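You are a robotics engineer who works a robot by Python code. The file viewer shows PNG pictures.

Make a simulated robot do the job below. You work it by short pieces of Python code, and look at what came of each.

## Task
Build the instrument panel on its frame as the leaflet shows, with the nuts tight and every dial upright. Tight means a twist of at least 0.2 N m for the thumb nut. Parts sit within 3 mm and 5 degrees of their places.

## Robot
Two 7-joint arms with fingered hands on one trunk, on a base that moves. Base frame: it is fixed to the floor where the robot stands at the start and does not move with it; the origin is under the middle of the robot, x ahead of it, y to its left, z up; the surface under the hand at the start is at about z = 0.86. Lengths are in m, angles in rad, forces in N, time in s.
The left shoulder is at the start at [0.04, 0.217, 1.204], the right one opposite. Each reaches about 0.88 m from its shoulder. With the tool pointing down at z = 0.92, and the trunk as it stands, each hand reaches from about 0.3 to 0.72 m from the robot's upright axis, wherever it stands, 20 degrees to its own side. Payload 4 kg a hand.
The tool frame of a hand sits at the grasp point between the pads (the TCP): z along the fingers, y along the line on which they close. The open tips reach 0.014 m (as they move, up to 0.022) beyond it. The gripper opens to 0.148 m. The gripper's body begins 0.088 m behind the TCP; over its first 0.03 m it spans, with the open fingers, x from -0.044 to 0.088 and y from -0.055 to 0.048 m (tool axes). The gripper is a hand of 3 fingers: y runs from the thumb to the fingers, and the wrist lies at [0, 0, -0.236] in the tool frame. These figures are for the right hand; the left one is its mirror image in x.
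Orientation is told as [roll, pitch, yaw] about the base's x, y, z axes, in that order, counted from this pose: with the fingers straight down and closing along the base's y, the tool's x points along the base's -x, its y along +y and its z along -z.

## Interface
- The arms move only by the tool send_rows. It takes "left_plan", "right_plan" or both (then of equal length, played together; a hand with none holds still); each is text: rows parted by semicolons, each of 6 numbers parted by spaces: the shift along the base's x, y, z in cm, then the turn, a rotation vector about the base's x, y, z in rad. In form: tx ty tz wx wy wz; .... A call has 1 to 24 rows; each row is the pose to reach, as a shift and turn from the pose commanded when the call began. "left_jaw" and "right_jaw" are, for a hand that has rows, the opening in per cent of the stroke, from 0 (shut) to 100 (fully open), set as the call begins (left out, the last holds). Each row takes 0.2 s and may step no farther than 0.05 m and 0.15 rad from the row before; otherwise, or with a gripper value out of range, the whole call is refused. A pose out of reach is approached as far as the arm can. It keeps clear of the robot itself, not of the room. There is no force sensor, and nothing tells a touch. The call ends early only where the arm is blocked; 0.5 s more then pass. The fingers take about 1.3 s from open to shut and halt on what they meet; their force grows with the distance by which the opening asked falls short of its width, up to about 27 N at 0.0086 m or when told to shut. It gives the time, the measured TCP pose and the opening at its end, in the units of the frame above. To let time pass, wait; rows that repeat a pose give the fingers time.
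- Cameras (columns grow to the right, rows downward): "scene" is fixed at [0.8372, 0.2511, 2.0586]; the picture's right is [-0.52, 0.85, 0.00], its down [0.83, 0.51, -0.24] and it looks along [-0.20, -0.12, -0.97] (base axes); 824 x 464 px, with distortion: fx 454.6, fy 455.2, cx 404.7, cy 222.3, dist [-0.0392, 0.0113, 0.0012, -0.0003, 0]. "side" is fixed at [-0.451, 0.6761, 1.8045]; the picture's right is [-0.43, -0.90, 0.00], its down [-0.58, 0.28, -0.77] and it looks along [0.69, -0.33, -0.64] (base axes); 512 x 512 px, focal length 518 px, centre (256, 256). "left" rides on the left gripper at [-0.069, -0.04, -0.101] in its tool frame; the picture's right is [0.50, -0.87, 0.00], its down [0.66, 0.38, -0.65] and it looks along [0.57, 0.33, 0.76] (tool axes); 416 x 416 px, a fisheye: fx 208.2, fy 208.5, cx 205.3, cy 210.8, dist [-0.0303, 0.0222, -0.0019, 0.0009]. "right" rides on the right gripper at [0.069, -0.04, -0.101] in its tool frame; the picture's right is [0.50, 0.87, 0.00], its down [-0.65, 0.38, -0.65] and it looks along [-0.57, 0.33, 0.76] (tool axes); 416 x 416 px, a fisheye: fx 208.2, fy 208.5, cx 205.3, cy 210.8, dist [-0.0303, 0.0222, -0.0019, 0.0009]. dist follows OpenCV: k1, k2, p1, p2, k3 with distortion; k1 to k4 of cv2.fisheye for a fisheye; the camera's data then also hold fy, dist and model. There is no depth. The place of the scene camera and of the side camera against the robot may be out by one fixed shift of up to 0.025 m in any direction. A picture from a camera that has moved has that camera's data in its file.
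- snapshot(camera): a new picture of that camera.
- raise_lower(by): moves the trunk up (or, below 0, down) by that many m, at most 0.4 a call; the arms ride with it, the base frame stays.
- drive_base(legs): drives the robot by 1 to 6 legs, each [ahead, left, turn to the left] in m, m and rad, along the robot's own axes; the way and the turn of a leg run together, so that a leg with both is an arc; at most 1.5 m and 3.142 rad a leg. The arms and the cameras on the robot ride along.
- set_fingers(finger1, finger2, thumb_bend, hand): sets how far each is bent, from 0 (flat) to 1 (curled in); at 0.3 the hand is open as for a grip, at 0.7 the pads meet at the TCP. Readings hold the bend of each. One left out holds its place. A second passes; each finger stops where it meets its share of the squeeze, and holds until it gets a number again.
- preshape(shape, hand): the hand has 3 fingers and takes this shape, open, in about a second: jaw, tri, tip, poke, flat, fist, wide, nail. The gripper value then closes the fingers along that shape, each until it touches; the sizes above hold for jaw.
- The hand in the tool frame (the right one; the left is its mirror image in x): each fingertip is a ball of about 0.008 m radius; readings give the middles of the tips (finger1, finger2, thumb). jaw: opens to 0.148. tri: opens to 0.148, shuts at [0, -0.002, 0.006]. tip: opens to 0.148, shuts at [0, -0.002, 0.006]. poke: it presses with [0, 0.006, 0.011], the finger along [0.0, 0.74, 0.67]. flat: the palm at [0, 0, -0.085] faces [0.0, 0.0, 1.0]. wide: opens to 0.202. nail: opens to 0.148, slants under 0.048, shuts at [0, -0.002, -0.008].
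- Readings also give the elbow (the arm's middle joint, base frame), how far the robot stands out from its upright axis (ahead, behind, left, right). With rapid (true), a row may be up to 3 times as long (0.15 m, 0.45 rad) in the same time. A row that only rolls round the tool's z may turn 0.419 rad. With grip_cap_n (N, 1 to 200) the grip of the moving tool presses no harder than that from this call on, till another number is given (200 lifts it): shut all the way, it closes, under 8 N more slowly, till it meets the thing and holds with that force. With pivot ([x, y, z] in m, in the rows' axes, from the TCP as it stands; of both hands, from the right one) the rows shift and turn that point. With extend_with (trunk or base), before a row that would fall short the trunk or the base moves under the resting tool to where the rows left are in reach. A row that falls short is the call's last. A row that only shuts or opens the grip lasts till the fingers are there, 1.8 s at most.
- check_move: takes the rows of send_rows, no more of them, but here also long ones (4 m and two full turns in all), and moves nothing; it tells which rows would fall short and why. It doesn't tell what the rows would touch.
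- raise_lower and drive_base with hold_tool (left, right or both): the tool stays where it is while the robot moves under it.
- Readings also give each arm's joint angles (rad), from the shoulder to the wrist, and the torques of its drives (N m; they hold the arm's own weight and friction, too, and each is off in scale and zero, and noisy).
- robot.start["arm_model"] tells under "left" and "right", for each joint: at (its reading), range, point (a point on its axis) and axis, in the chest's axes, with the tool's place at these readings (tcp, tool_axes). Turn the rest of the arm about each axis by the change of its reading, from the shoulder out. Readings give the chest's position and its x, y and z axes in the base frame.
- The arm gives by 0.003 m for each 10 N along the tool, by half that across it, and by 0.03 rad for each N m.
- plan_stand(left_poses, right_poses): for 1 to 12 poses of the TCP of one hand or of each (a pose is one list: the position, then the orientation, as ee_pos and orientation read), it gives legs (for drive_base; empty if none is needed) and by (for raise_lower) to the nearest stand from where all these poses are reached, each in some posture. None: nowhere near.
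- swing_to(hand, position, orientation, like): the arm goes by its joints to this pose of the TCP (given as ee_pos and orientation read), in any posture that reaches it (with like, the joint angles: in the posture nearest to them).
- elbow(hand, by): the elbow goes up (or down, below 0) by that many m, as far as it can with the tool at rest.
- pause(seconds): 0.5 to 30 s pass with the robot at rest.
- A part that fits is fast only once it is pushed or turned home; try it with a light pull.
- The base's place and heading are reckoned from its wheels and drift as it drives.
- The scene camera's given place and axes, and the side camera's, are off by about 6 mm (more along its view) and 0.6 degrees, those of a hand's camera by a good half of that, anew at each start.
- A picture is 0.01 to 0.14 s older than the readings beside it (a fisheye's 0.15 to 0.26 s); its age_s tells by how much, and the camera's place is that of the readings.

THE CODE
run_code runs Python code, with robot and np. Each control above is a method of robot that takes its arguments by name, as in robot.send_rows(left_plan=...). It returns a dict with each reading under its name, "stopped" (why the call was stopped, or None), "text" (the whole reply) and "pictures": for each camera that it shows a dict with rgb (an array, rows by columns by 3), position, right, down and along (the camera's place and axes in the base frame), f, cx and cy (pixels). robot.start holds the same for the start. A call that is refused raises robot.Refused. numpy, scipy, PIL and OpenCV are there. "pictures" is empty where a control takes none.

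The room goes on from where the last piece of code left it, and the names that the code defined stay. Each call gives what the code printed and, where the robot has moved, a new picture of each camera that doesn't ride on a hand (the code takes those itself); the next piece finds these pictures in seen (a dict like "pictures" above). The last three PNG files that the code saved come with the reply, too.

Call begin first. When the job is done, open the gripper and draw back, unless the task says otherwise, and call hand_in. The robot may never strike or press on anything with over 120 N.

Request:
begin()

```text
The code runs in /workdir/runs/start0.
clock: 0.0
left_ee_pos: [0.3472, 0.3423, 1.1714]
left_orientation: [-0.001, 0.0, -0.001]
left_width: 0.1479
left_shape: jaw
left_bend: [0.3, 0.3, 0.3]
left_fingertips: [[-0.071, 0.0407, 0.0062], [0.0712, 0.0411, 0.0071], [0.0, -0.0817, 0.006]]
left_joint angles: [-0.209, 2.204, 0.506, 2.082, -1.464, 1.756, -1.407]
left_joint torques: [7.74, 9.36, 5.5, -4.36, -0.03, 0.06, -0.09]
left_elbow: [0.1118, 0.504, 1.423]
right_ee_pos: [0.5214, 0.0145, 1.1458]
right_orientation: [0.0, 0.002, 0.001]
right_width: 0.1479
right_shape: jaw
right_bend: [0.3, 0.3, 0.3]
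right_fingertips: [[0.071, 0.0407, 0.0063], [-0.0702, 0.0407, 0.0068], [-0.001, -0.0818, 0.0063]]
right_joint angles: [1.88, 0.108, -1.478, 1.253, -2.108, 2.227, 1.963]
right_joint torques: [18.5, 0.11, 5.41, -2.16, 0.07, 0.18, 0.01]
right_elbow: [0.3864, -0.225, 1.3163]
trunk travel left (down, up): [-0.375, 0.131]
robot x, y, heading: [-0.0014, 0.0, 0.001]
stands out: [0.604, 0.276, 0.586, 0.292]
chest position: [0.0049, 0.0029, 1.2037]
chest axes: [[1.0, 0.0, -0.004], [0.0, 1.0, -0.0016], [0.004, 0.0016, 1.0]]
at 0 s; pictures: scene, side
```

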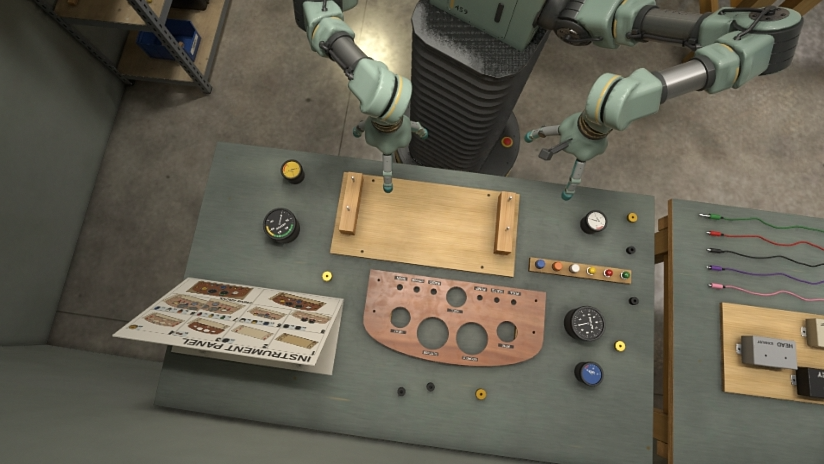

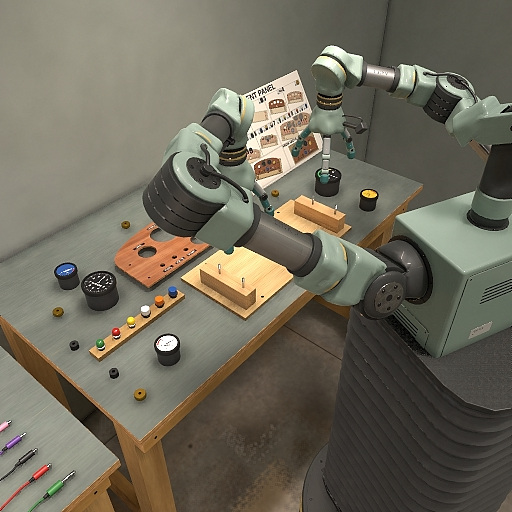

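```python
import cv2, json, time
from PIL import Image
print(robot.start.keys())
print(robot.start['arm_model'])
for k,v in robot.start['pictures'].items():
    print(k,{a:b for a,b in v.items() if a!='rgb'})
def save(im,name,scale=1,crop=None):
    a=im['rgb'] if isinstance(im,dict) else im
    if crop: a=a[crop[1]:crop[3],crop[0]:crop[2]]
    if scale!=1: a=cv2.resize(np.ascontiguousarray(a),None,fx=scale,fy=scale,interpolation=cv2.INTER_CUBIC)
    Image.fromarray(a).save(name)
r=robot.snapshot(camera='right'); print(r['text']); save(r['pictures']['right'],'r.png',2)
print({a:b for a,b in r['pictures']['right'].items() if a!='rgb'})
r=robot.snapshot(camera='left'); save(r['pictures']['left'],'l.png',2)
save(robot.start['pictures']['scene'],'s.png',3,(200,130,680,430))
```

```text
dict_keys(['stopped', 'text', 'clock', 'left_ee_pos', 'left_orientation', 'left_width', 'left_shape', 'left_bend', 'left_fingertips', 'left_joint angles', 'left_joint torques', 'left_elbow', 'right_ee_pos', 'right_orientation', 'right_width', 'right_shape', 'right_bend', 'right_fingertips', 'right_joint angles', 'right_joint torques', 'right_elbow', 'trunk travel left (down, up)', 'robot x, y, heading', 'stands out', 'chest position', 'chest axes', 'pictures', 'arm_model'])
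{'left': {'at': [-0.20979, 2.2047, 0.5058, 2.082, -1.46398, 1.75598, -1.40656], 'range': [[-1.15192, 2.96706], [-0.40143, 2.56563], [-2.56563, 2.56563], [0.03491, 2.51327], [-2.86234, 2.86234], [-2.86234, 2.86234], [-3.00197, 3.00197]], 'point': [[0.0352, 0.1444, 0.0012], [0.0352, 0.2146, 0.0013], [0.0484, 0.3027, 0.065], [0.1075, 0.4999, 0.2197], [0.1918, 0.4595, 0.2284], [0.3348, 0.3378, 0.2081], [0.3352, 0.3379, 0.1531]], 'axis': [[0.0, -1.0, -0.0016], [0.9789, 0.0003, -0.2043], [-0.121, -0.8048, -0.5811], [0.3303, 0.5194, -0.7881], [-0.7572, 0.6443, 0.1073], [0.1369, 0.8535, 0.5028], [-0.0079, -0.0018, 1.0]], 'slides': [False, False, False, False, False, False, False], 'tcp': [0.3367, 0.3382, -0.0276], 'tool_axes': [[-1.0, -0.0008, -0.0079], [-0.0008, 1.0, 0.0018], [0.0079, 0.0018, -1.0]]}, 'right': {'at': [1.87937, 0.10873, -1.47812, 1.25315, -2.10888, 2.22669, 1.96297], 'range': [[-1.15192, 2.96706], [-0.40143, 2.56563], [-2.56563, 2.56563], [0.03491, 2.51327], [-2.86234, 2.86234], [-2.86234, 2.86234], [-3.00197, 3.00197]], 'point': [[0.0352, -0.1484, 0.0007], [0.0352, -0.2185, 0.0006], [0.1388, -0.2305, 0.0341], [0.3829, -0.2286, 0.1159], [0.4417, -0.1605, 0.1423], [0.5109, 0.0107, 0.1824], [0.5113, 0.0108, 0.1274]], 'axis': [[0.0, -1.0, -0.0016], [0.3075, 0.0016, -0.9515], [0.9459, -0.109, 0.3055], [-0.3158, -0.0936, 0.9442], [0.3661, 0.9061, 0.2122], [-0.3277, 0.8015, -0.5002], [0.0069, 0.0028, -1.0]], 'slides': [False, False, False, False, False, False, False], 'tcp': [0.5125, 0.0114, -0.0533], 'tool_axes': [[-1.0, -0.0002, -0.0069], [-0.0002, 1.0, 0.0028], [0.0069, 0.0028, -1.0]]}}
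scene {'position': array([0.8372, 0.2511, 2.0586]), 'right': array([-0.5228,  0.8524,  0.    ]), 'down': array([ 0.8283,  0.508 , -0.2363]), 'along': array([-0.2014, -0.1235, -0.9717]), 'f': 454.6, 'cx': 404.7, 'cy': 222.3, 'fy': 455.2, 'dist': array([-0.0392,  0.0113,  0.0012, -0.0003,  0.    ]), 'model': 'radial', 'age_s': 0.03}
right {'position': array([ 0.4534, -0.0249,  1.2453]), 'right': array([-0.5002,  0.8659,  0.0009]), 'down': array([0.6569, 0.3787, 0.6519]), 'along': array([ 0.5642,  0.3266, -0.7583]), 'f': 208.2, 'cx': 205.3, 'cy': 210.8, 'fy': 208.5, 'dist': array([-0.0303,  0.0222, -0.0019,  0.0009]), 'model': 'fisheye', 'age_s': 0.172}
left {'position': array([0.4142, 0.3012, 1.2724]), 'right': array([-0.4997, -0.8662,  0.0019]), 'down': array([-0.6554,  0.3795,  0.6529]), 'along': array([-0.5663,  0.3251, -0.7574]), 'f': 208.2, 'cx': 205.3, 'cy': 210.8, 'fy': 208.5, 'dist': array([-0.0303,  0.0222, -0.0019,  0.0009]), 'model': 'fisheye', 'age_s': 0.201}
side {'position': array([-0.451 ,  0.6761,  1.8045]), 'right': array([-0.4309, -0.9024,  0.    ]), 'down': array([-0.5776,  0.2758, -0.7683]), 'along': array([ 0.6933, -0.3311, -0.6401]), 'f': 518.0, 'cx': 256.0, 'cy': 256.0, 'age_s': 0.022}
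taken
{'position': array([ 0.4534, -0.0249,  1.2453]), 'right': array([-0.5002,  0.8659,  0.0009]), 'down': array([0.6569, 0.3787, 0.6519]), 'along': array([ 0.5642,  0.3266, -0.7583]), 'f': 208.2, 'cx': 205.3, 'cy': 210.8, 'fy': 208.5, 'dist': array([-0.0303,  0.0222, -0.0019,  0.0009]), 'model': 'fisheye', 'age_s': 0.172}
at 0 s; pictures: r.png, l.png, s.png
```

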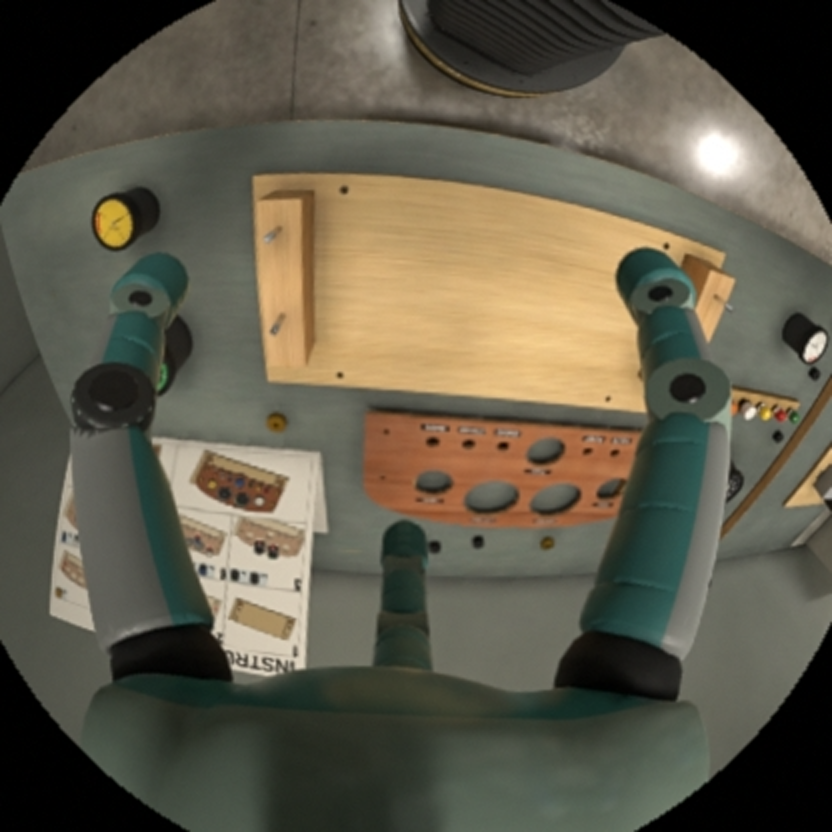

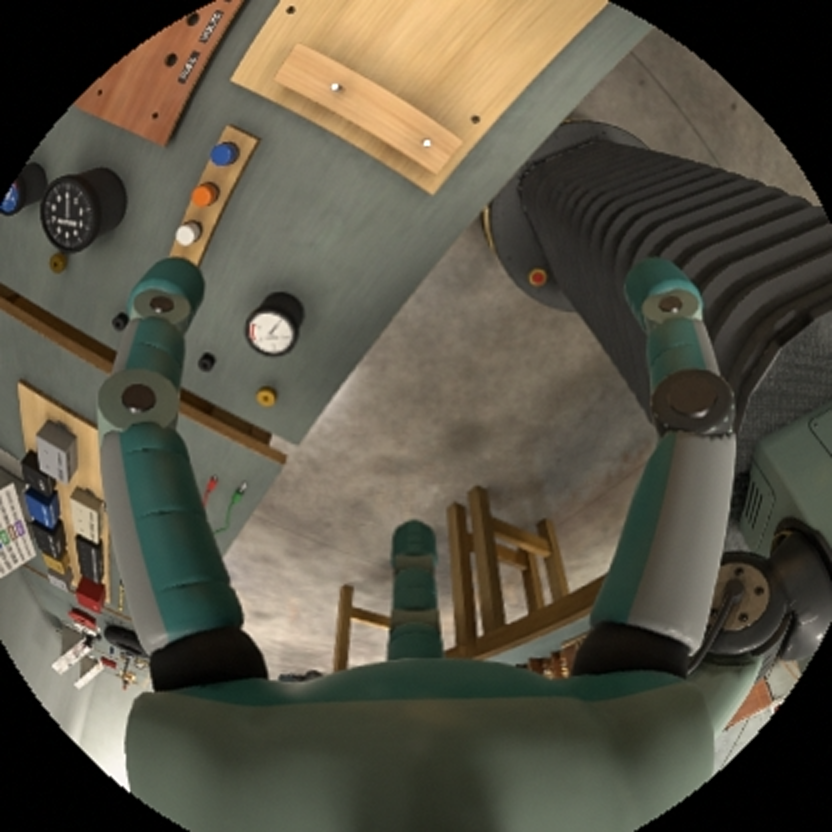

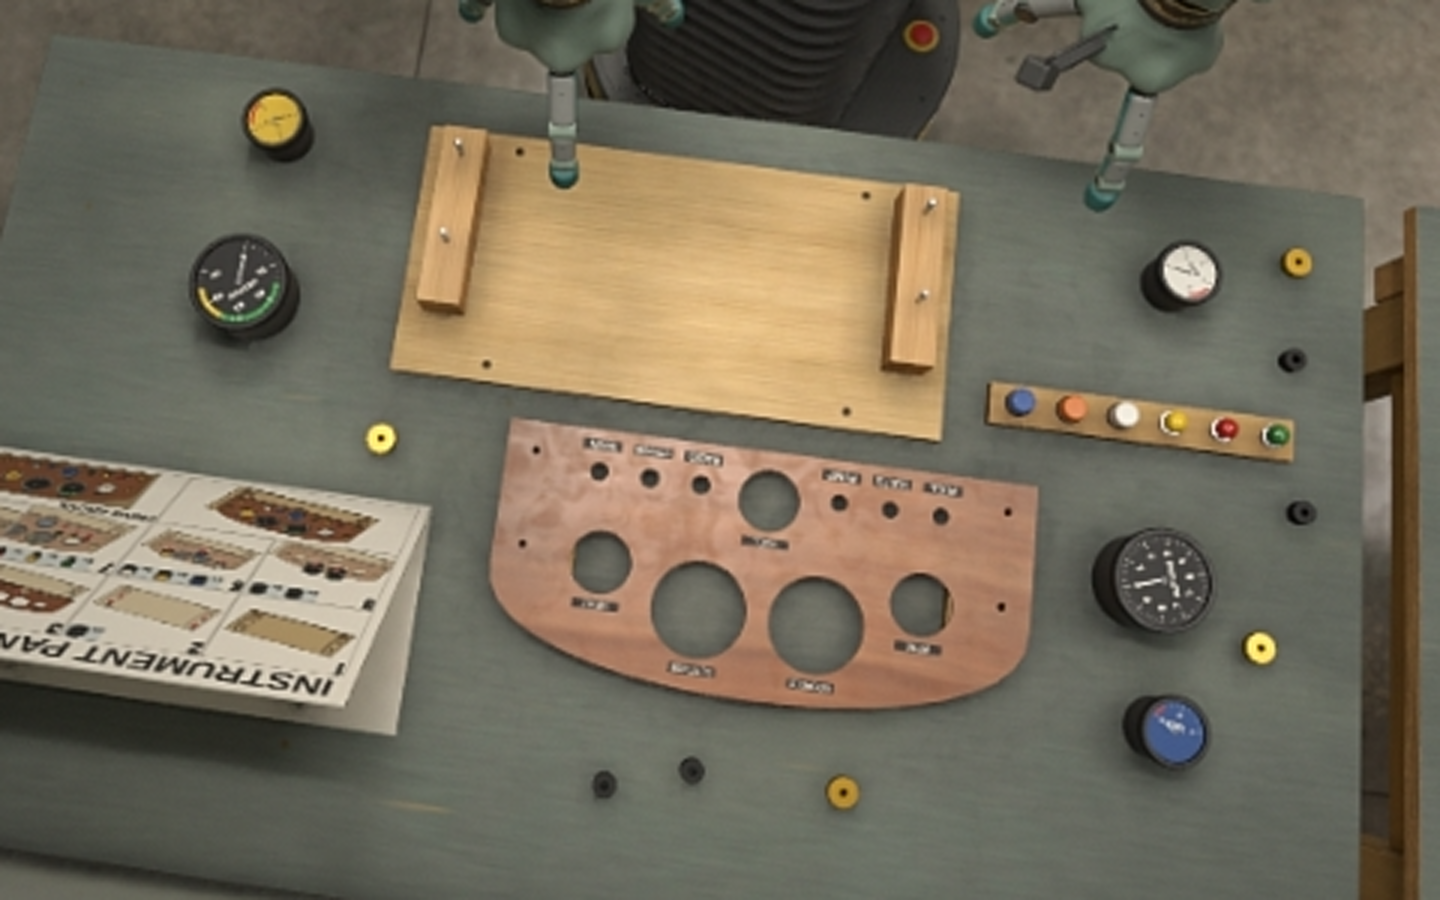

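```python
from scipy.spatial.transform import Rotation as Rot
def camR(c): 
    M=np.array([c['right'],c['down'],c['along']],float)
    u,s,vt=np.linalg.svd(M); return u@vt
def proj(c,P):
    P=np.asarray(P,float); q=(P-c['position'])@camR(c).T
    fx=c['f']; fy=c.get('fy',fx); m=c.get('model')
    if m=='fisheye':
        r=np.hypot(q[...,0],q[...,1]); th=np.arctan2(r,q[...,2]); k=c['dist']
        td=th*(1+k[0]*th**2+k[1]*th**4+k[2]*th**6+k[3]*th**8)
        s=td/np.maximum(r,1e-12); x=q[...,0]*s; y=q[...,1]*s
    else:
        x=q[...,0]/q[...,2]; y=q[...,1]/q[...,2]
        if m=='radial':
            k1,k2,p1,p2,k3=c['dist']; r2=x*x+y*y; g=1+k1*r2+k2*r2**2+k3*r2**3
            x,y=x*g+2*p1*x*y+p2*(r2+2*x*x), y*g+p1*(r2+2*y*y)+2*p2*x*y
    return np.stack([fx*x+c['cx'],fy*y+c['cy']],-1)
def ray(c,uv):
    uv=np.asarray(uv,float); fx=c['f']; fy=c.get('fy',fx); m=c.get('model')
    x=(uv[...,0]-c['cx'])/fx; y=(uv[...,1]-c['cy'])/fy
    if m=='fisheye':
        td=np.hypot(x,y); th=td.copy(); k=c['dist']
        for i in range(20):
            th=td/(1+k[0]*th**2+k[1]*th**4+k[2]*th**6+k[3]*th**8)
        s=np.sin(th)/np.maximum(td,1e-12); d=np.stack([x*s,y*s,np.cos(th)],-1)
    else:
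        if m=='radial':
            k1,k2,p1,p2,k3=c['dist']; x0,y0=x,y
            for i in range(20):
                r2=x*x+y*y; g=1+k1*r2+k2*r2**2+k3*r2**3
                x,y=(x0-2*p1*x*y-p2*(r2+2*x*x))/g,(y0-p1*(r2+2*y*y)-2*p2*x*y)/g
        d=np.stack([x,y,np.ones_like(x)],-1); d=d/np.linalg.norm(d,axis=-1,keepdims=True)
    return d@camR(c)
def onz(c,uv,z):
    d=ray(c,uv); t=(z-c['position'][2])/d[...,2]
    return c['position']+d*t[...,None]
def tri(obs):
    A=np.zeros((3,3));b=np.zeros(3)
    for c,uv in obs:
        d=ray(c,uv); M=np.eye(3)-np.outer(d,d); A+=M; b+=M@c['position']
    p=np.linalg.solve(A,b)
    return p,[np.round(proj(c,p)-uv,1) for c,uv in obs]
def ortho(c,z,ctr,w,h,res,yaw=0):
    # picture up = direction yaw, picture right = to the right of it
    W=int(round(w/res));H=int(round(h/res))
    u,v=np.meshgrid((np.arange(W)-(W-1)/2)*res,(np.arange(H)-(H-1)/2)*res)
    f=np.array([np.cos(yaw),np.sin(yaw)]); rt=np.array([np.sin(yaw),-np.cos(yaw)])
    P=np.stack([ctr[0]+u*rt[0]-v*f[0],ctr[1]+u*rt[1]-v*f[1],np.full_like(u,z)],-1)
    uv=proj(c,P).astype(np.float32)
    return cv2.remap(c['rgb'],uv[...,0],uv[...,1],cv2.INTER_CUBIC)
S0=robot.start['pictures']['scene']; D0=robot.start['pictures']['side']
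for n,uv in dict(t1=(218,143),t2=(654,196),t3=(156,405),b1=(331,252),b2=(514,276),b3=(519,193),p1=(371,269),p2=(546,292),l1=(343,298),l2=(332,374)).items():
    print(n,onz(S0,uv,0.86).round(3))
a=onz(S0,(218,143),.86);b=onz(S0,(654,196),.86);print(np.degrees(np.arctan2(*(b-a)[1::-1])))
Image.fromarray(ortho(S0,0.86,(0.6,0.1),1.6,1.4,0.00125)).save('o.png')
save(D0,'d.png',4,(220,50,360,210))
```

```text
t1 [ 0.669 -0.478  0.86 ]
t2 [0.161 0.651 0.86 ]
t3 [ 1.315 -0.187  0.86 ]
b1 [ 0.761 -0.027  0.86 ]
b2 [0.562 0.421 0.86 ]
b3 [0.352 0.325 0.86 ]
p1 [0.744 0.089 0.86 ]
p2 [0.555 0.514 0.86 ]
l1 [0.846 0.068 0.86 ]
l2 [1.019 0.148 0.86 ]
114.21712786159557
at 0 s; pictures: o.png, d.png
```

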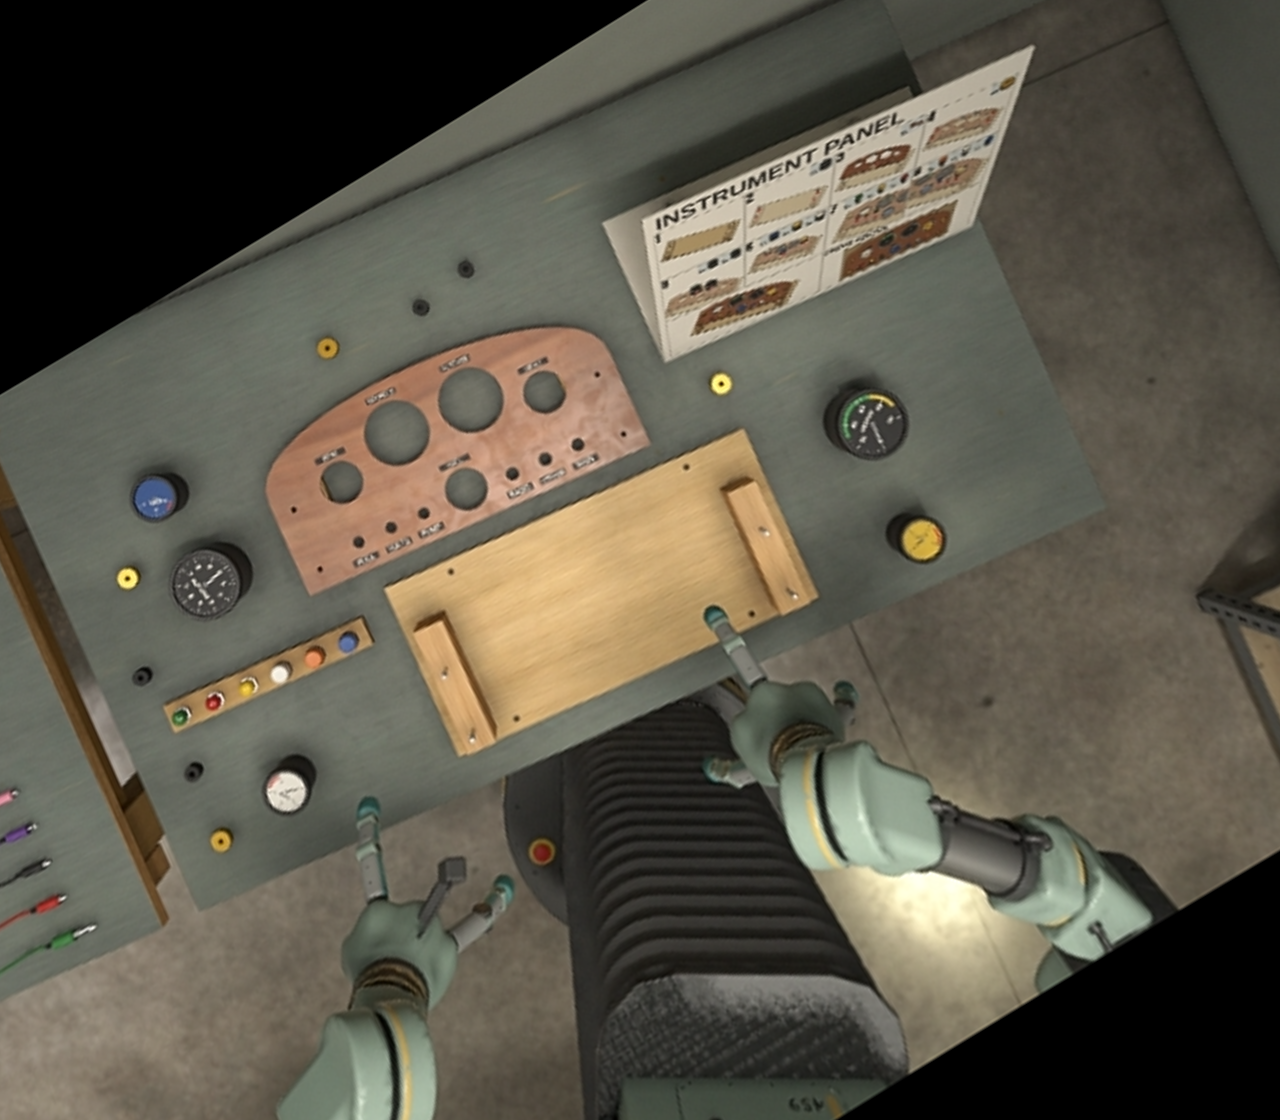

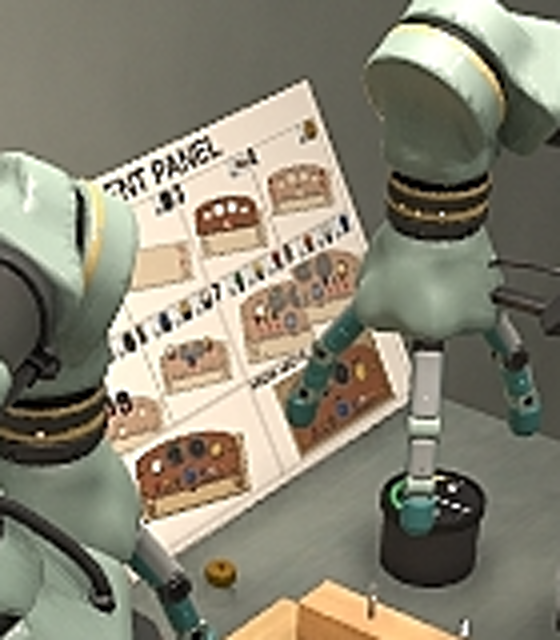

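```python
R0=np.diag([-1.,1,-1])
def o2R(o): return Rot.from_euler('xyz',o).as_matrix()@R0
def R2o(R): return Rot.from_matrix(R@R0).as_euler('xyz')
print('leaf TR',tri([(S0,(112,335)),(D0,(296.5,70))]))
print('leaf BR',tri([(S0,(186,278)),(D0,(322,150))]))
print('nut',tri([(S0,(327,276)),(D0,(275,193))]))
print('nut',tri([(S0,(632.5,217)),(D0,(139.5,394))]))
print('nut',tri([(S0,(620,346)),(D0,(57.5,312))]))
print('nut',tri([(S0,(481,394)),(D0,(125,225))]))
print('white',tri([(S0,(596,220.5)),(D0,(166.5,342))]))
print('alt',tri([(S0,(587,323)),(D0,(99,282))]))
print('blue',tri([(S0,(591,374)),(D0,(65,270))]))
print('yellow',tri([(S0,(291.5,169)),(D0,(370,193.5))]))
print('green',tri([(S0,(280,223)),(D0,(328,175))]))
print('tablecorner',tri([(S0,(654,196)),(D0,(138,439))]))
save(D0,'d.png',3,(0,150,440,480))
```

```text
leaf TR (array([ 1.150042  , -0.24742967,  1.13177292]), [array([-0.3, -0.4]), array([-0.3,  0.1])])
leaf BR (array([ 1.02284097, -0.30906117,  0.86467717]), [array([1.4, 1.7]), array([ 1.5, -0.5])])
nut (array([0.81992575, 0.00177479, 0.8754762 ]), [array([-0.4, -0.5]), array([-0.5,  0.1])])
nut (array([0.25320548, 0.61824791, 0.87107822]), [array([-0.8, -0.7]), array([-1.3,  0. ])])
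nut (array([0.57929383, 0.7354442 , 0.86950507]), [array([-0.6, -0.5]), array([-0.8, -0.1])])
nut (array([0.86429594, 0.48897395, 0.87092411]), [array([-0.1, -0.2]), array([-0.2, -0. ])])
white (array([0.33225316, 0.5275548 , 0.91058128]), [array([-0.7, -0.6]), array([-1.,  0.])])
alt (array([0.5835819 , 0.62047184, 0.9218767 ]), [array([-0.4, -0.4]), array([-0.6, -0. ])])
blue (array([0.68453783, 0.68879863, 0.90767357]), [array([-0.1, -0.1]), array([-0.1, -0. ])])
yellow (array([ 0.6320402 , -0.23198732,  0.91678858]), [array([-0.8, -1.2]), array([-1.2,  0.5])])
green (array([ 0.7710295 , -0.16618583,  0.92647113]), [array([-0.3, -0.4]), array([-0.4,  0.1])])
tablecorner (array([0.15967192, 0.6492335 , 0.85833152]), [array([-0.7, -0.6]), array([-1.2,  0.1])])
at 0 s; pictures: d.png
```

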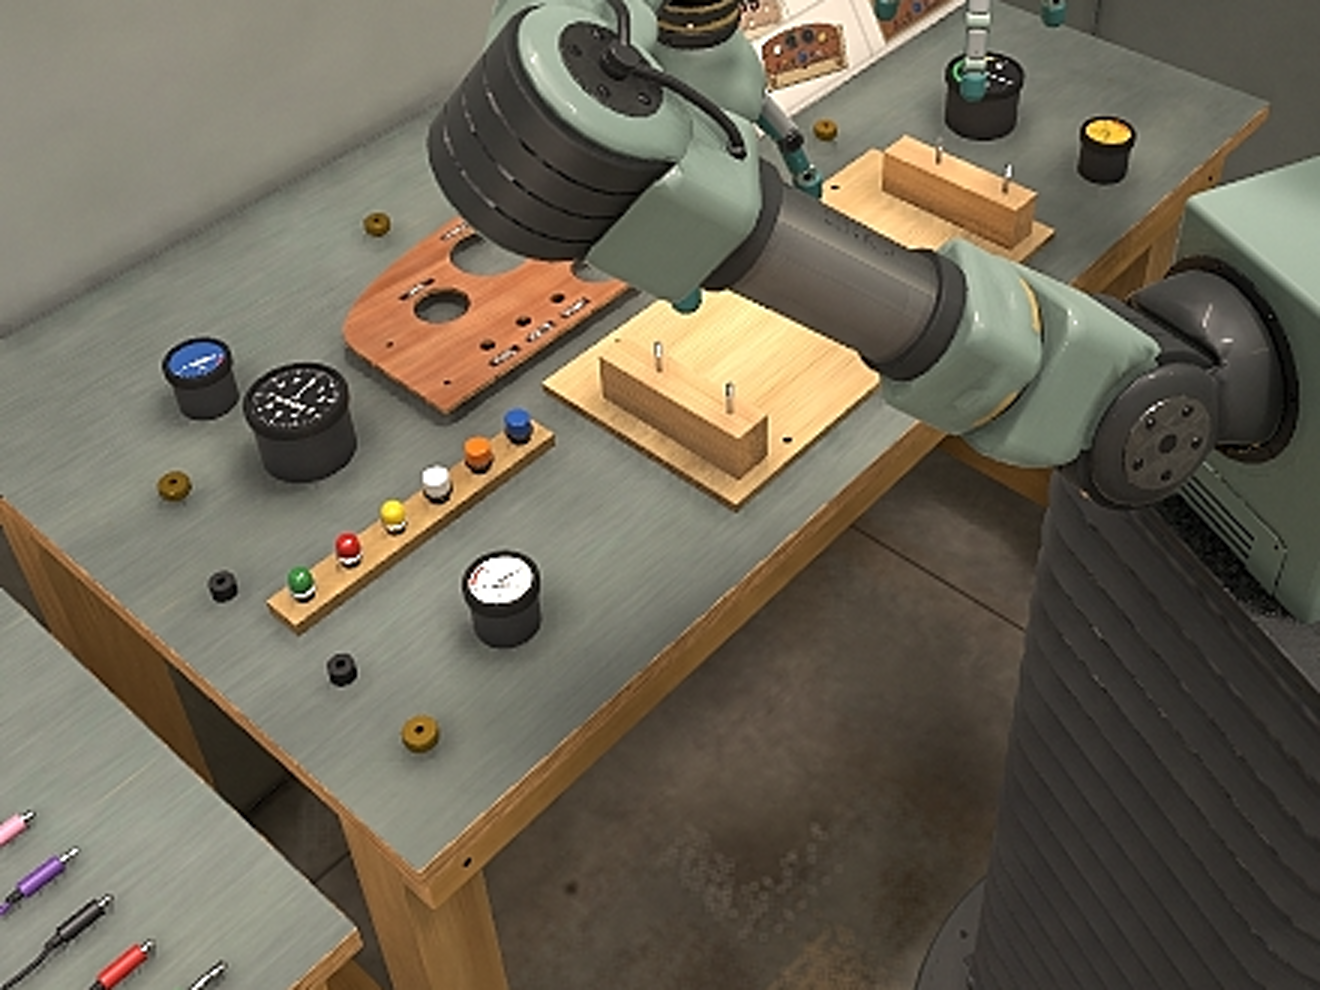

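```python
TH=np.radians(24.2)
def Rz(a): return Rot.from_rotvec([0,0,a]).as_matrix()
def Rx(a): return Rot.from_rotvec([a,0,0]).as_matrix()
def Ry(a): return Rot.from_rotvec([0,a,0]).as_matrix()
def T2B(p): return Rz(TH)@np.array(p,float)
def B2T(p): return np.array(p,float)@Rz(TH)
last=dict(robot.start)
def upd(r):
    for k,v in r.items():
        if k!='pictures': last[k]=v
    return r
def meas(h): return np.array(last[h+'_ee_pos'],float),o2R(last[h+'_orientation'])
cmd={h:meas(h) for h in('left','right')}
def resync(h=None):
    for k in ([h] if h else ['left','right']): cmd[k]=meas(k)
def mkrows(h,poses):
    p0,Rr=cmd[h]
    return '; '.join(' '.join('%.5f'%x for x in list((p-p0)*100)+list(Rot.from_matrix(R@Rr.T).as_rotvec())) for p,R in poses)
def interp(a,b,n,ease=False):
    rv=Rot.from_matrix(b[1]@a[1].T).as_rotvec(); out=[]
    for i in range(1,n+1):
        s=i/n
        if ease: s=s*s*(3-2*s)
        out.append((a[0]+(b[0]-a[0])*s,Rot.from_rotvec(rv*s).as_matrix()@a[1]))
    return out
def nsteps(a,b,step,rstep):
    return max(1,int(np.ceil(max(np.linalg.norm(b[0]-a[0])/step,Rot.from_matrix(b[1]@a[1].T).magnitude()/rstep)-1e-9)))
class Stop(Exception): pass
def play(plans,jaw=None,cap=None,strict=True,**kw):
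    n=len(next(iter(plans.values())))
    for i in range(0,n,24):
        a=dict(kw)
        for h,ps in plans.items():
            a[h+'_plan']=mkrows(h,ps[i:i+24])
            if jaw is not None and i==0: a[h+'_jaw']=float(jaw[h] if isinstance(jaw,dict) else jaw)
        if cap is not None and i==0: a['grip_cap_n']=cap
        r=upd(robot.send_rows(**a))
        for h,ps in plans.items(): cmd[h]=ps[i:i+24][-1]
        if r['stopped']:
            print('STOPPED',r['stopped']); print(r['text'])
            for h in plans: resync(h)
            if strict: raise Stop(r['stopped'])
            return r
    return r
def go(h,p=None,R=None,step=0.03,rstep=0.12,jaw=None,cap=None,hold=0,**kw):
    b=(cmd[h][0] if p is None else np.array(p,float),cmd[h][1] if R is None else R)
    ps=interp(cmd[h],b,nsteps(cmd[h],b,step,rstep))+[b]*hold
    return play({h:ps},jaw,cap,**kw)
def chk(h,poses):
    r=robot.check_move(**{h+'_plan':mkrows(h,poses)}); return r['text']
def err(h):
    p,R=meas(h); return ((p-cmd[h][0])*1000).round(1),np.degrees(Rot.from_matrix(R@cmd[h][1].T).as_rotvec()).round(2)
def snap(c): return robot.snapshot(camera=c)['pictures'][c]
CAMP={'right':np.array([0.069,-0.04,-0.101]),'left':np.array([-0.069,-0.04,-0.101])}
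CAMR={}
for h in('left','right'):
    c=snap(h); p,R=meas(h); CAMR[h]=camR(c)@R; print(h,R.T@(c['position']-p),CAMR[h].round(4))
def campose(h,pos,along,up):
    # tool pose that puts the camera at pos looking along; picture's down is toward 'up'
    a=np.array(along,float);a/=np.linalg.norm(a); d=np.array(up,float);d=d-a*(d@a);d/=np.linalg.norm(d)
    M=np.array([np.cross(d,a),d,a]); R=M.T@CAMR[h]
    return np.array(pos)-R@CAMP[h],R
LC=np.array([0.998,-0.09,0.996]); al=np.radians(27)
LN=T2B([-np.cos(al),0,np.sin(al)]); LU=T2B([np.sin(al),0,np.cos(al)]); LR=T2B([0,-1,0])
P=campose('right',LC+0.28*LN+0.02*LU,-LN,LU); print(P[0],R2o(P[1]))
for t in last['right_fingertips']: q=P[0]+P[1]@t; print(q,(q-LC)@LN)
print(chk('right',[P]))
```

```text
left [-0.06704107 -0.04113396 -0.10095892] [[ 0.4988 -0.8667 -0.001 ]
 [ 0.6558  0.3782 -0.6533]
 [ 0.5666  0.3253  0.7571]]
right [ 0.06823823 -0.03933198 -0.09936372] [[ 4.993e-01  8.664e-01  1.000e-04]
 [-6.560e-01  3.781e-01 -6.532e-01]
 [-5.660e-01  3.261e-01  7.572e-01]]
[ 0.88081187 -0.14242788  1.07758721] [ 0.20123204 -0.33368159 -0.13438495]
[ 0.81920771 -0.0925868   1.05618691] 0.1735744825845346
[ 0.95158908 -0.11038388  1.10197038] 0.09327302266051726
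[ 0.87848867 -0.22172168  1.05663424] 0.17276539156520818
right hand would fall short: row 1 (row 1: the arm is stretched; short by 0.199 m and 0.209 rad; no clear posture reaches the last pose from here; it does with the base 0.2 m ahead and 0.0 to the left; with extend_with the robot looks for a place from which the rows are in reach)
right fingertips at the last pose, as now bent (base frame): [[0.818, -0.093, 1.057], [0.951, -0.111, 1.104], [0.876, -0.222, 1.057]]
at 0 s; pictures: scene, side
```

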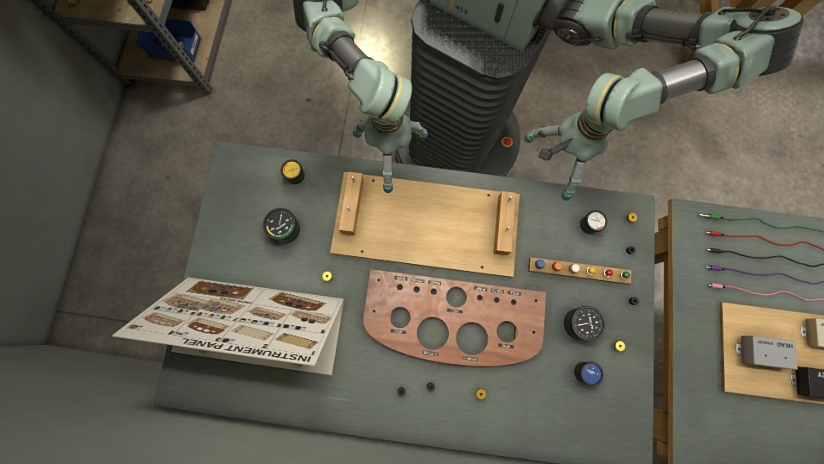

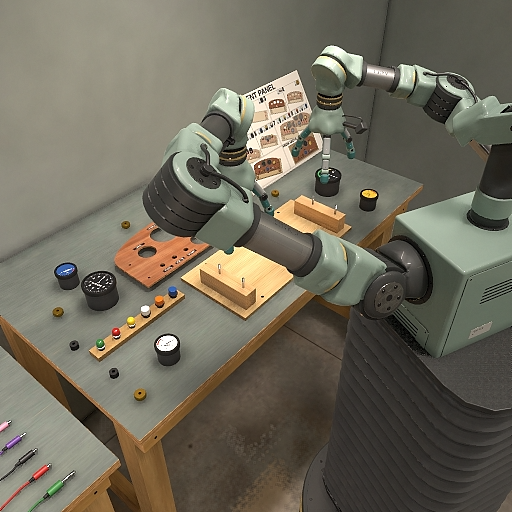

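```python
r=upd(robot.drive_base(legs=[[0,0,float(TH)],[0.09,-0.09,0]])); print(r['text']); resync()
print(chk('right',[P]))
```

```text
clock: 3.4
left_ee_pos: [0.2934, 0.4088, 1.1712]
left_orientation: [-0.004, 0.001, 0.42]
left_width: 0.1479
left_shape: jaw
left_bend: [0.3, 0.3, 0.3]
left_fingertips: [[-0.071, 0.0407, 0.0062], [0.0712, 0.0411, 0.0071], [0.0, -0.0817, 0.006]]
left_joint angles: [-0.209, 2.204, 0.506, 2.08, -1.463, 1.756, -1.408]
left_joint torques: [7.29, 9.94, 5.82, -4.6, 0.02, -0.03, -0.05]
left_elbow: [0.0177, 0.4592, 1.4203]
right_ee_pos: [0.5869, 0.1813, 1.1443]
right_orientation: [-0.004, 0.001, 0.421]
right_width: 0.1479
right_shape: jaw
right_bend: [0.3, 0.3, 0.3]
right_fingertips: [[0.071, 0.0407, 0.0063], [-0.0702, 0.0407, 0.0068], [-0.001, -0.0818, 0.0063]]
right_joint angles: [1.88, 0.106, -1.478, 1.251, -2.108, 2.227, 1.962]
right_joint torques: [17.99, 0.74, 5.0, -2.05, 0.01, 0.05, 0.02]
right_elbow: [0.564, -0.0933, 1.319]
trunk travel left (down, up): [-0.375, 0.131]
robot x, y, heading: [0.1145, -0.0451, 0.417]
stands out: [0.603, 0.276, 0.587, 0.29]
chest position: [0.12, -0.0405, 1.2028]
chest axes: [[0.913, 0.4079, -0.0029], [-0.4079, 0.913, -0.0026], [0.0016, 0.0036, 1.0]]
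every row is in reach
right fingertips at the last pose, as now bent (base frame): [[0.82, -0.094, 1.059], [0.953, -0.112, 1.106], [0.878, -0.223, 1.059]]
at 3 s; pictures: scene, side
```

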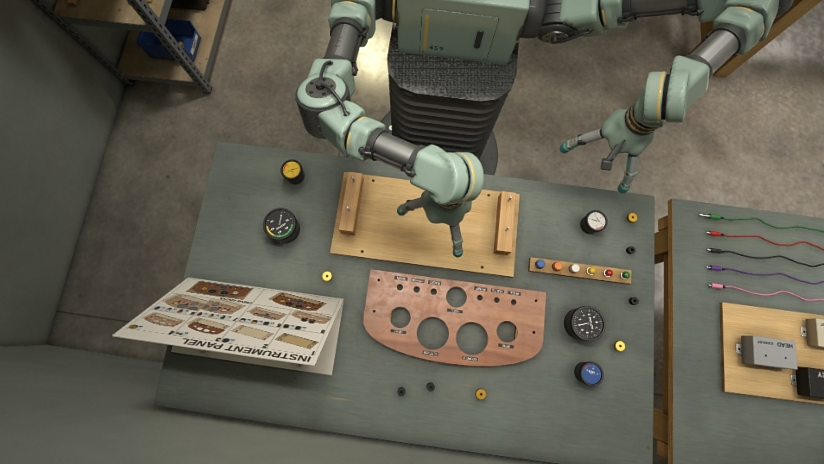

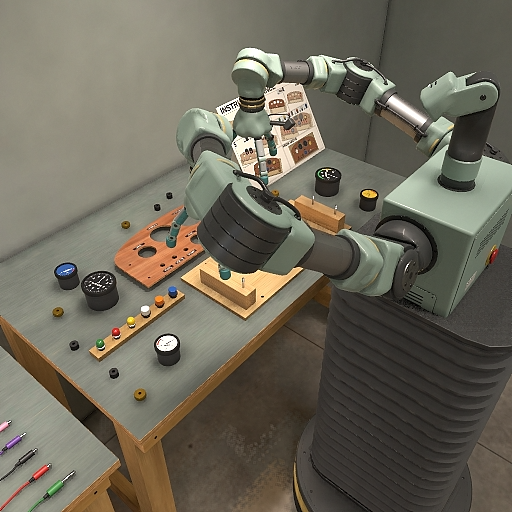

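```python
go('right',P[0]+0.05*LN+[0,0,0.02],P[1],step=0.04)
go('right',P[0],P[1]); print(err('right'))
def plane(c,ctr,rt,up,w,h,res):
    W=int(round(w/res));H=int(round(h/res))
    u,v=np.meshgrid((np.arange(W)-(W-1)/2)*res,(np.arange(H)-(H-1)/2)*res)
    Pp=ctr+u[...,None]*rt-v[...,None]*up
    uv=proj(c,Pp).astype(np.float32)
    return cv2.remap(c['rgb'],uv[...,0],uv[...,1],cv2.INTER_CUBIC)
c=snap('right'); save(c['rgb'][::-1,::-1],'r.png',2)
save(plane(c,LC,LR,LU,0.48,0.36,0.0004),'p.png')
```

```text
(array([ 1.4, -1. ,  1.4]), array([0.15, 0.02, 0.07]))
at 8 s; pictures: scene, side, r.png, p.png
```

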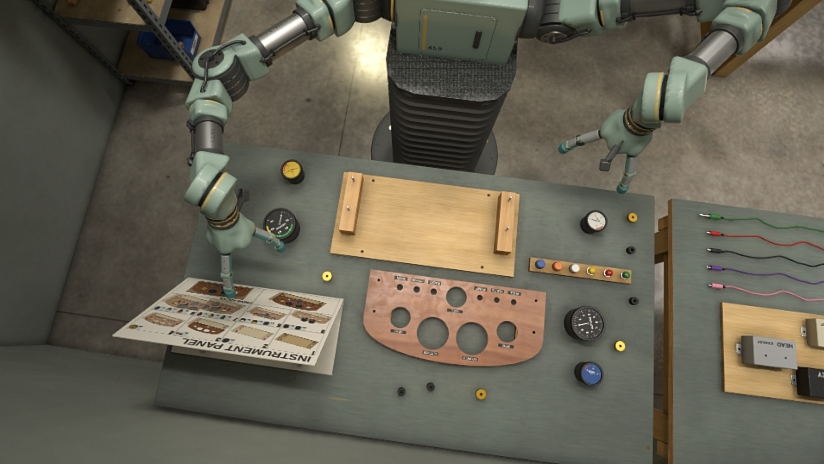

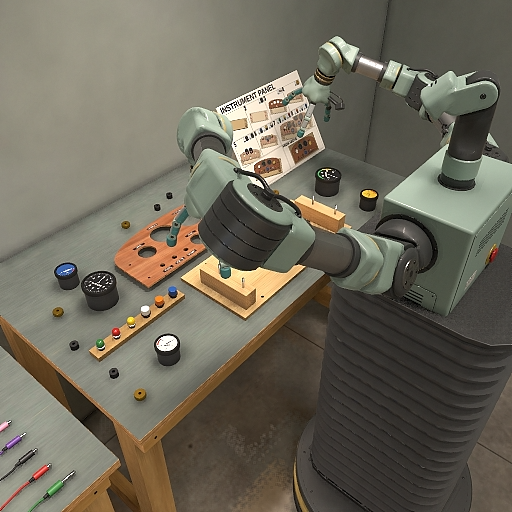

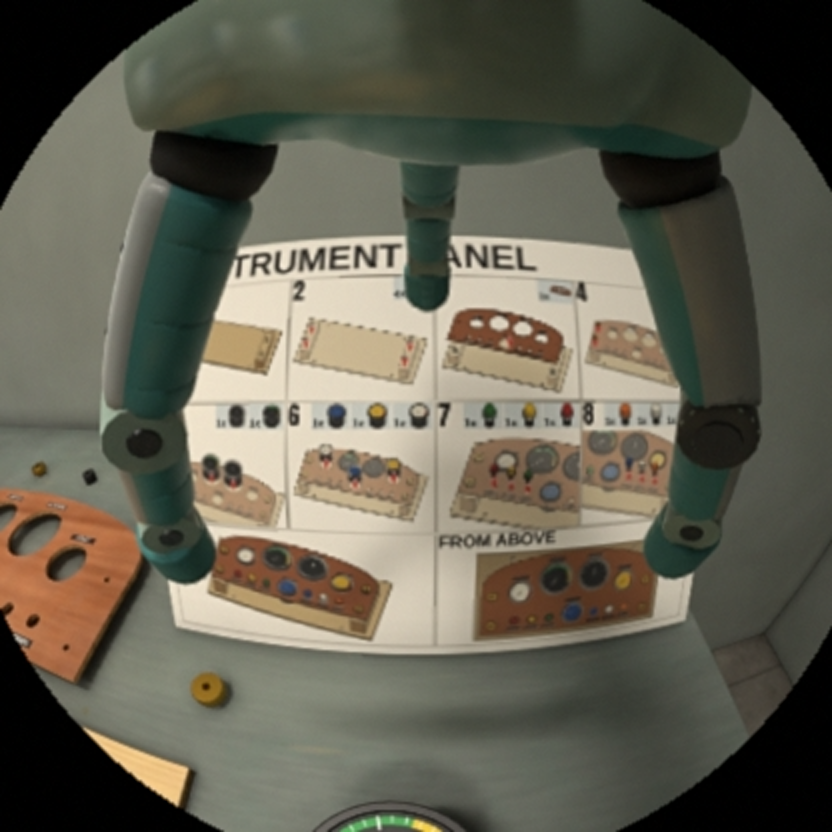

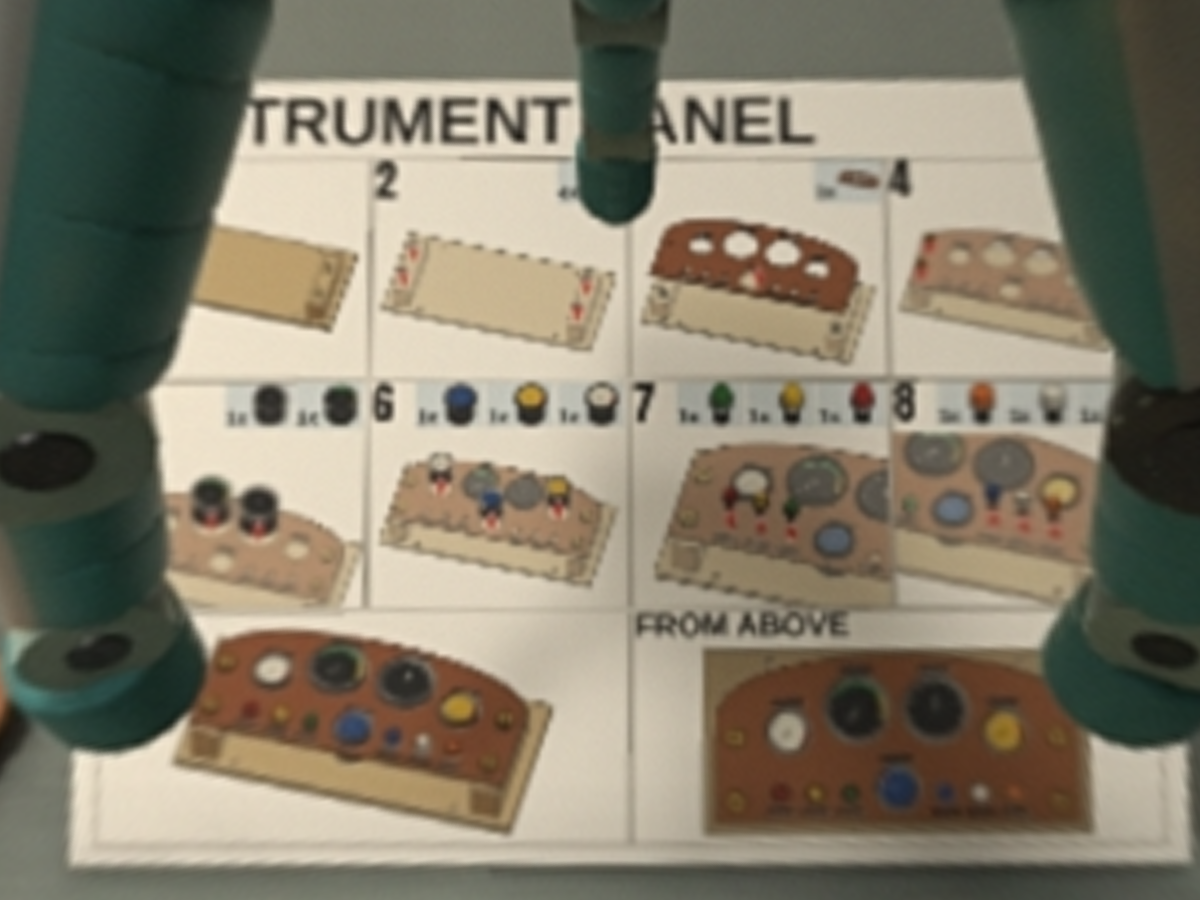

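```python
r=upd(robot.set_fingers(finger2=1.0,finger1=0.15,thumb_bend=0.15,hand='right')); print(r['right_fingertips'])
def leafview(u,v,d,tilt=0):
    ctr=LC+u*LR+v*LU
    n=LN*np.cos(tilt)+LU*np.sin(tilt)
    P=campose('right',ctr+d*n,-n,LU)
    pts=[P[0]+P[1]@t for t in last['right_fingertips']]+[P[0]+P[1]@np.array([-0.05,0.04,-0.09]),P[0]+P[1]@CAMP['right']]
    print(np.array([[ (q-LC)@LN,q[2]] for q in pts]).round(3).tolist())
    return P,ctr
for a in [(0.11,-0.105,0.17,0.25),(-0.1,-0.105,0.17,0.25),(0.1,0.03,0.17,0),(-0.1,0.03,0.17,0)]:
    P,ctr=leafview(*a); print(chk('right',[P]).split('\n')[0])
c=snap('right'); save(c['rgb'][::-1,::-1],'r.png',2)
```

```text
[[0.0861, 0.0487, -0.0032], [-0.011, 0.0058, 0.0048], [0.0004, -0.0991, -0.0031]]
[[0.085, 0.922], [0.029, 0.923], [0.084, 0.922], [0.041, 1.023], [0.165, 1.015]]
right hand would fall short: row 1 (row 1: the arm is stretched; short by 0.067 m and 0.087 rad; no clear posture reaches the last pose from here; it does with the base 0.2 m ahead and 0.0 to the left; it does with the tool turned by [-0.052, -0.524, -0.035] rad about the base axes; with extend_with the robot looks for a place from which the rows are in reach)
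[[0.085, 0.922], [0.029, 0.923], [0.084, 0.922], [0.041, 1.023], [0.165, 1.015]]
every row is in reach
[[0.077, 1.021], [0.03, 1.037], [0.076, 1.021], [0.068, 1.144], [0.17, 1.1]]
right hand would fall short: row 1 (row 1: the arm is stretched; short by 0.053 m and 0.0 rad; no clear posture reaches the last pose from here; it does with the base 0.071 m ahead and -0.071 to the left; it does with the tool turned by [-0.035, -0.506, -0.105] rad about the base axes; with extend_with the robot looks for a place from which the rows are in reach)
[[0.077, 1.021], [0.03, 1.037], [0.076, 1.021], [0.068, 1.144], [0.17, 1.1]]
every row is in reach
at 10 s; pictures: scene, side, r.png
```

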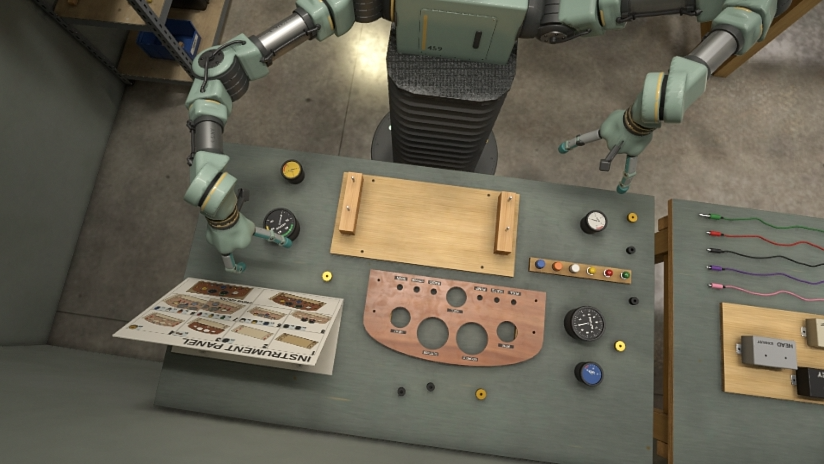

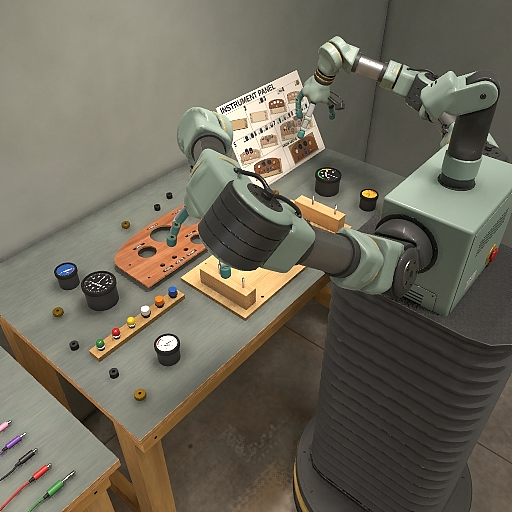

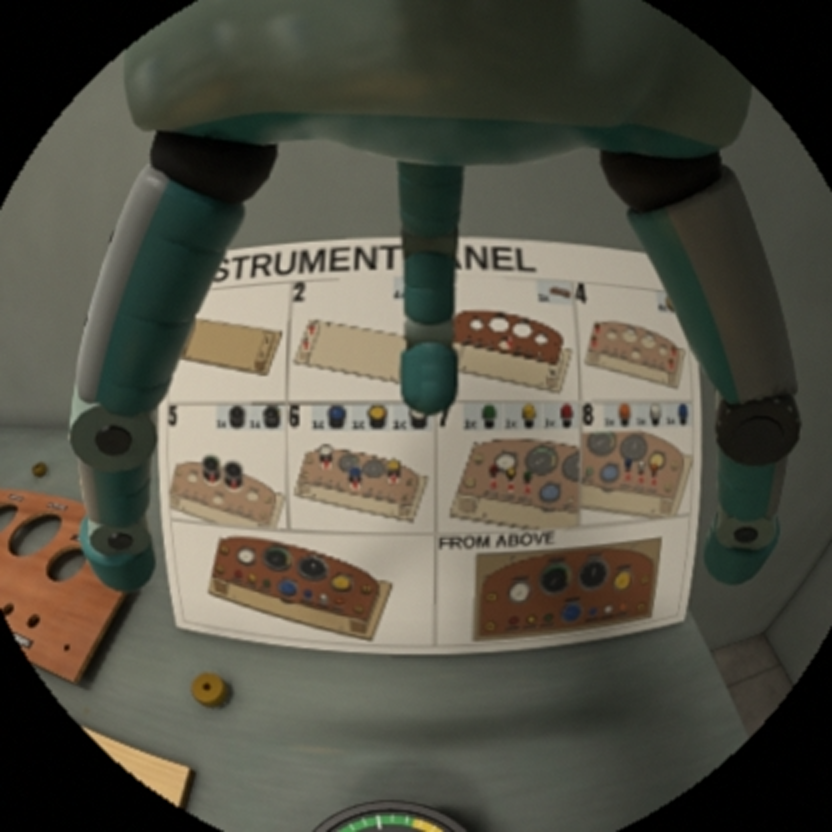

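```python
def leafview(u,v,d,tilt=0,off=0.45):
    ctr=LC+u*LR+v*LU
    n=LN*np.cos(tilt)+LU*np.sin(tilt)
    n2=LN*np.cos(tilt-off)+LU*np.sin(tilt-off)
    P=campose('right',ctr+d*n,-n2,LU)
    pts=[P[0]+P[1]@t for t in last['right_fingertips']]+[P[0]+P[1]@np.array([-0.05,0.04,-0.05]),P[0]+P[1]@CAMP['right']]
    print(np.array([[ (q-LC)@LN,q[2]] for q in pts]).round(3).tolist())
    return P,ctr
V=[]
for a in [(0.11,-0.105,0.155,0.15),(0.1,0.03,0.165,0),(-0.1,0.03,0.165,0),(-0.1,-0.105,0.155,0.15)]:
    P,ctr=leafview(*a); print(chk('right',[P]).split('\n')[0]); V.append((P,ctr))
```

```text
[[0.052, 0.936], [0.019, 0.969], [0.052, 0.936], [0.049, 1.044], [0.153, 0.993]]
every row is in reach
[[0.063, 1.054], [0.039, 1.095], [0.063, 1.054], [0.079, 1.17], [0.165, 1.098]]
every row is in reach
[[0.063, 1.054], [0.039, 1.095], [0.063, 1.054], [0.079, 1.17], [0.165, 1.098]]
every row is in reach
[[0.052, 0.936], [0.019, 0.969], [0.052, 0.936], [0.049, 1.044], [0.153, 0.993]]
every row is in reach
at 10 s; pictures: scene, side
```

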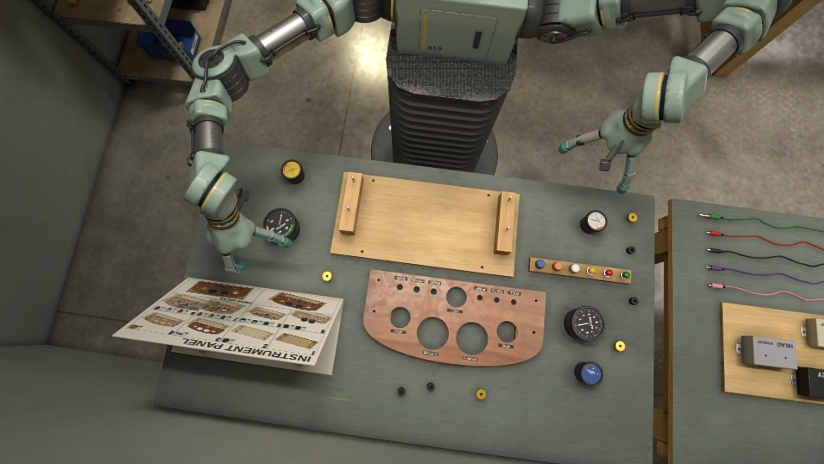

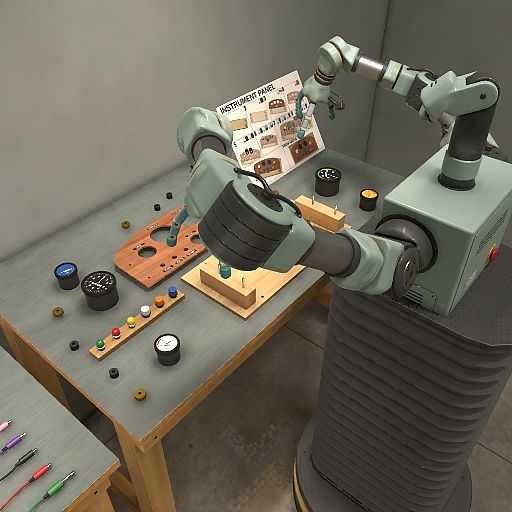

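```python
LV=[]
for i in (1,2):
    P,ctr=V[i]; go('right',P[0],P[1],step=0.025); c=snap('right'); LV.append(c)
    save(plane(c,ctr,LR,LU,0.26,0.22,0.00022),'p%d.png'%i)
```

```text
at 15 s; pictures: scene, side, p1.png, p2.png
```

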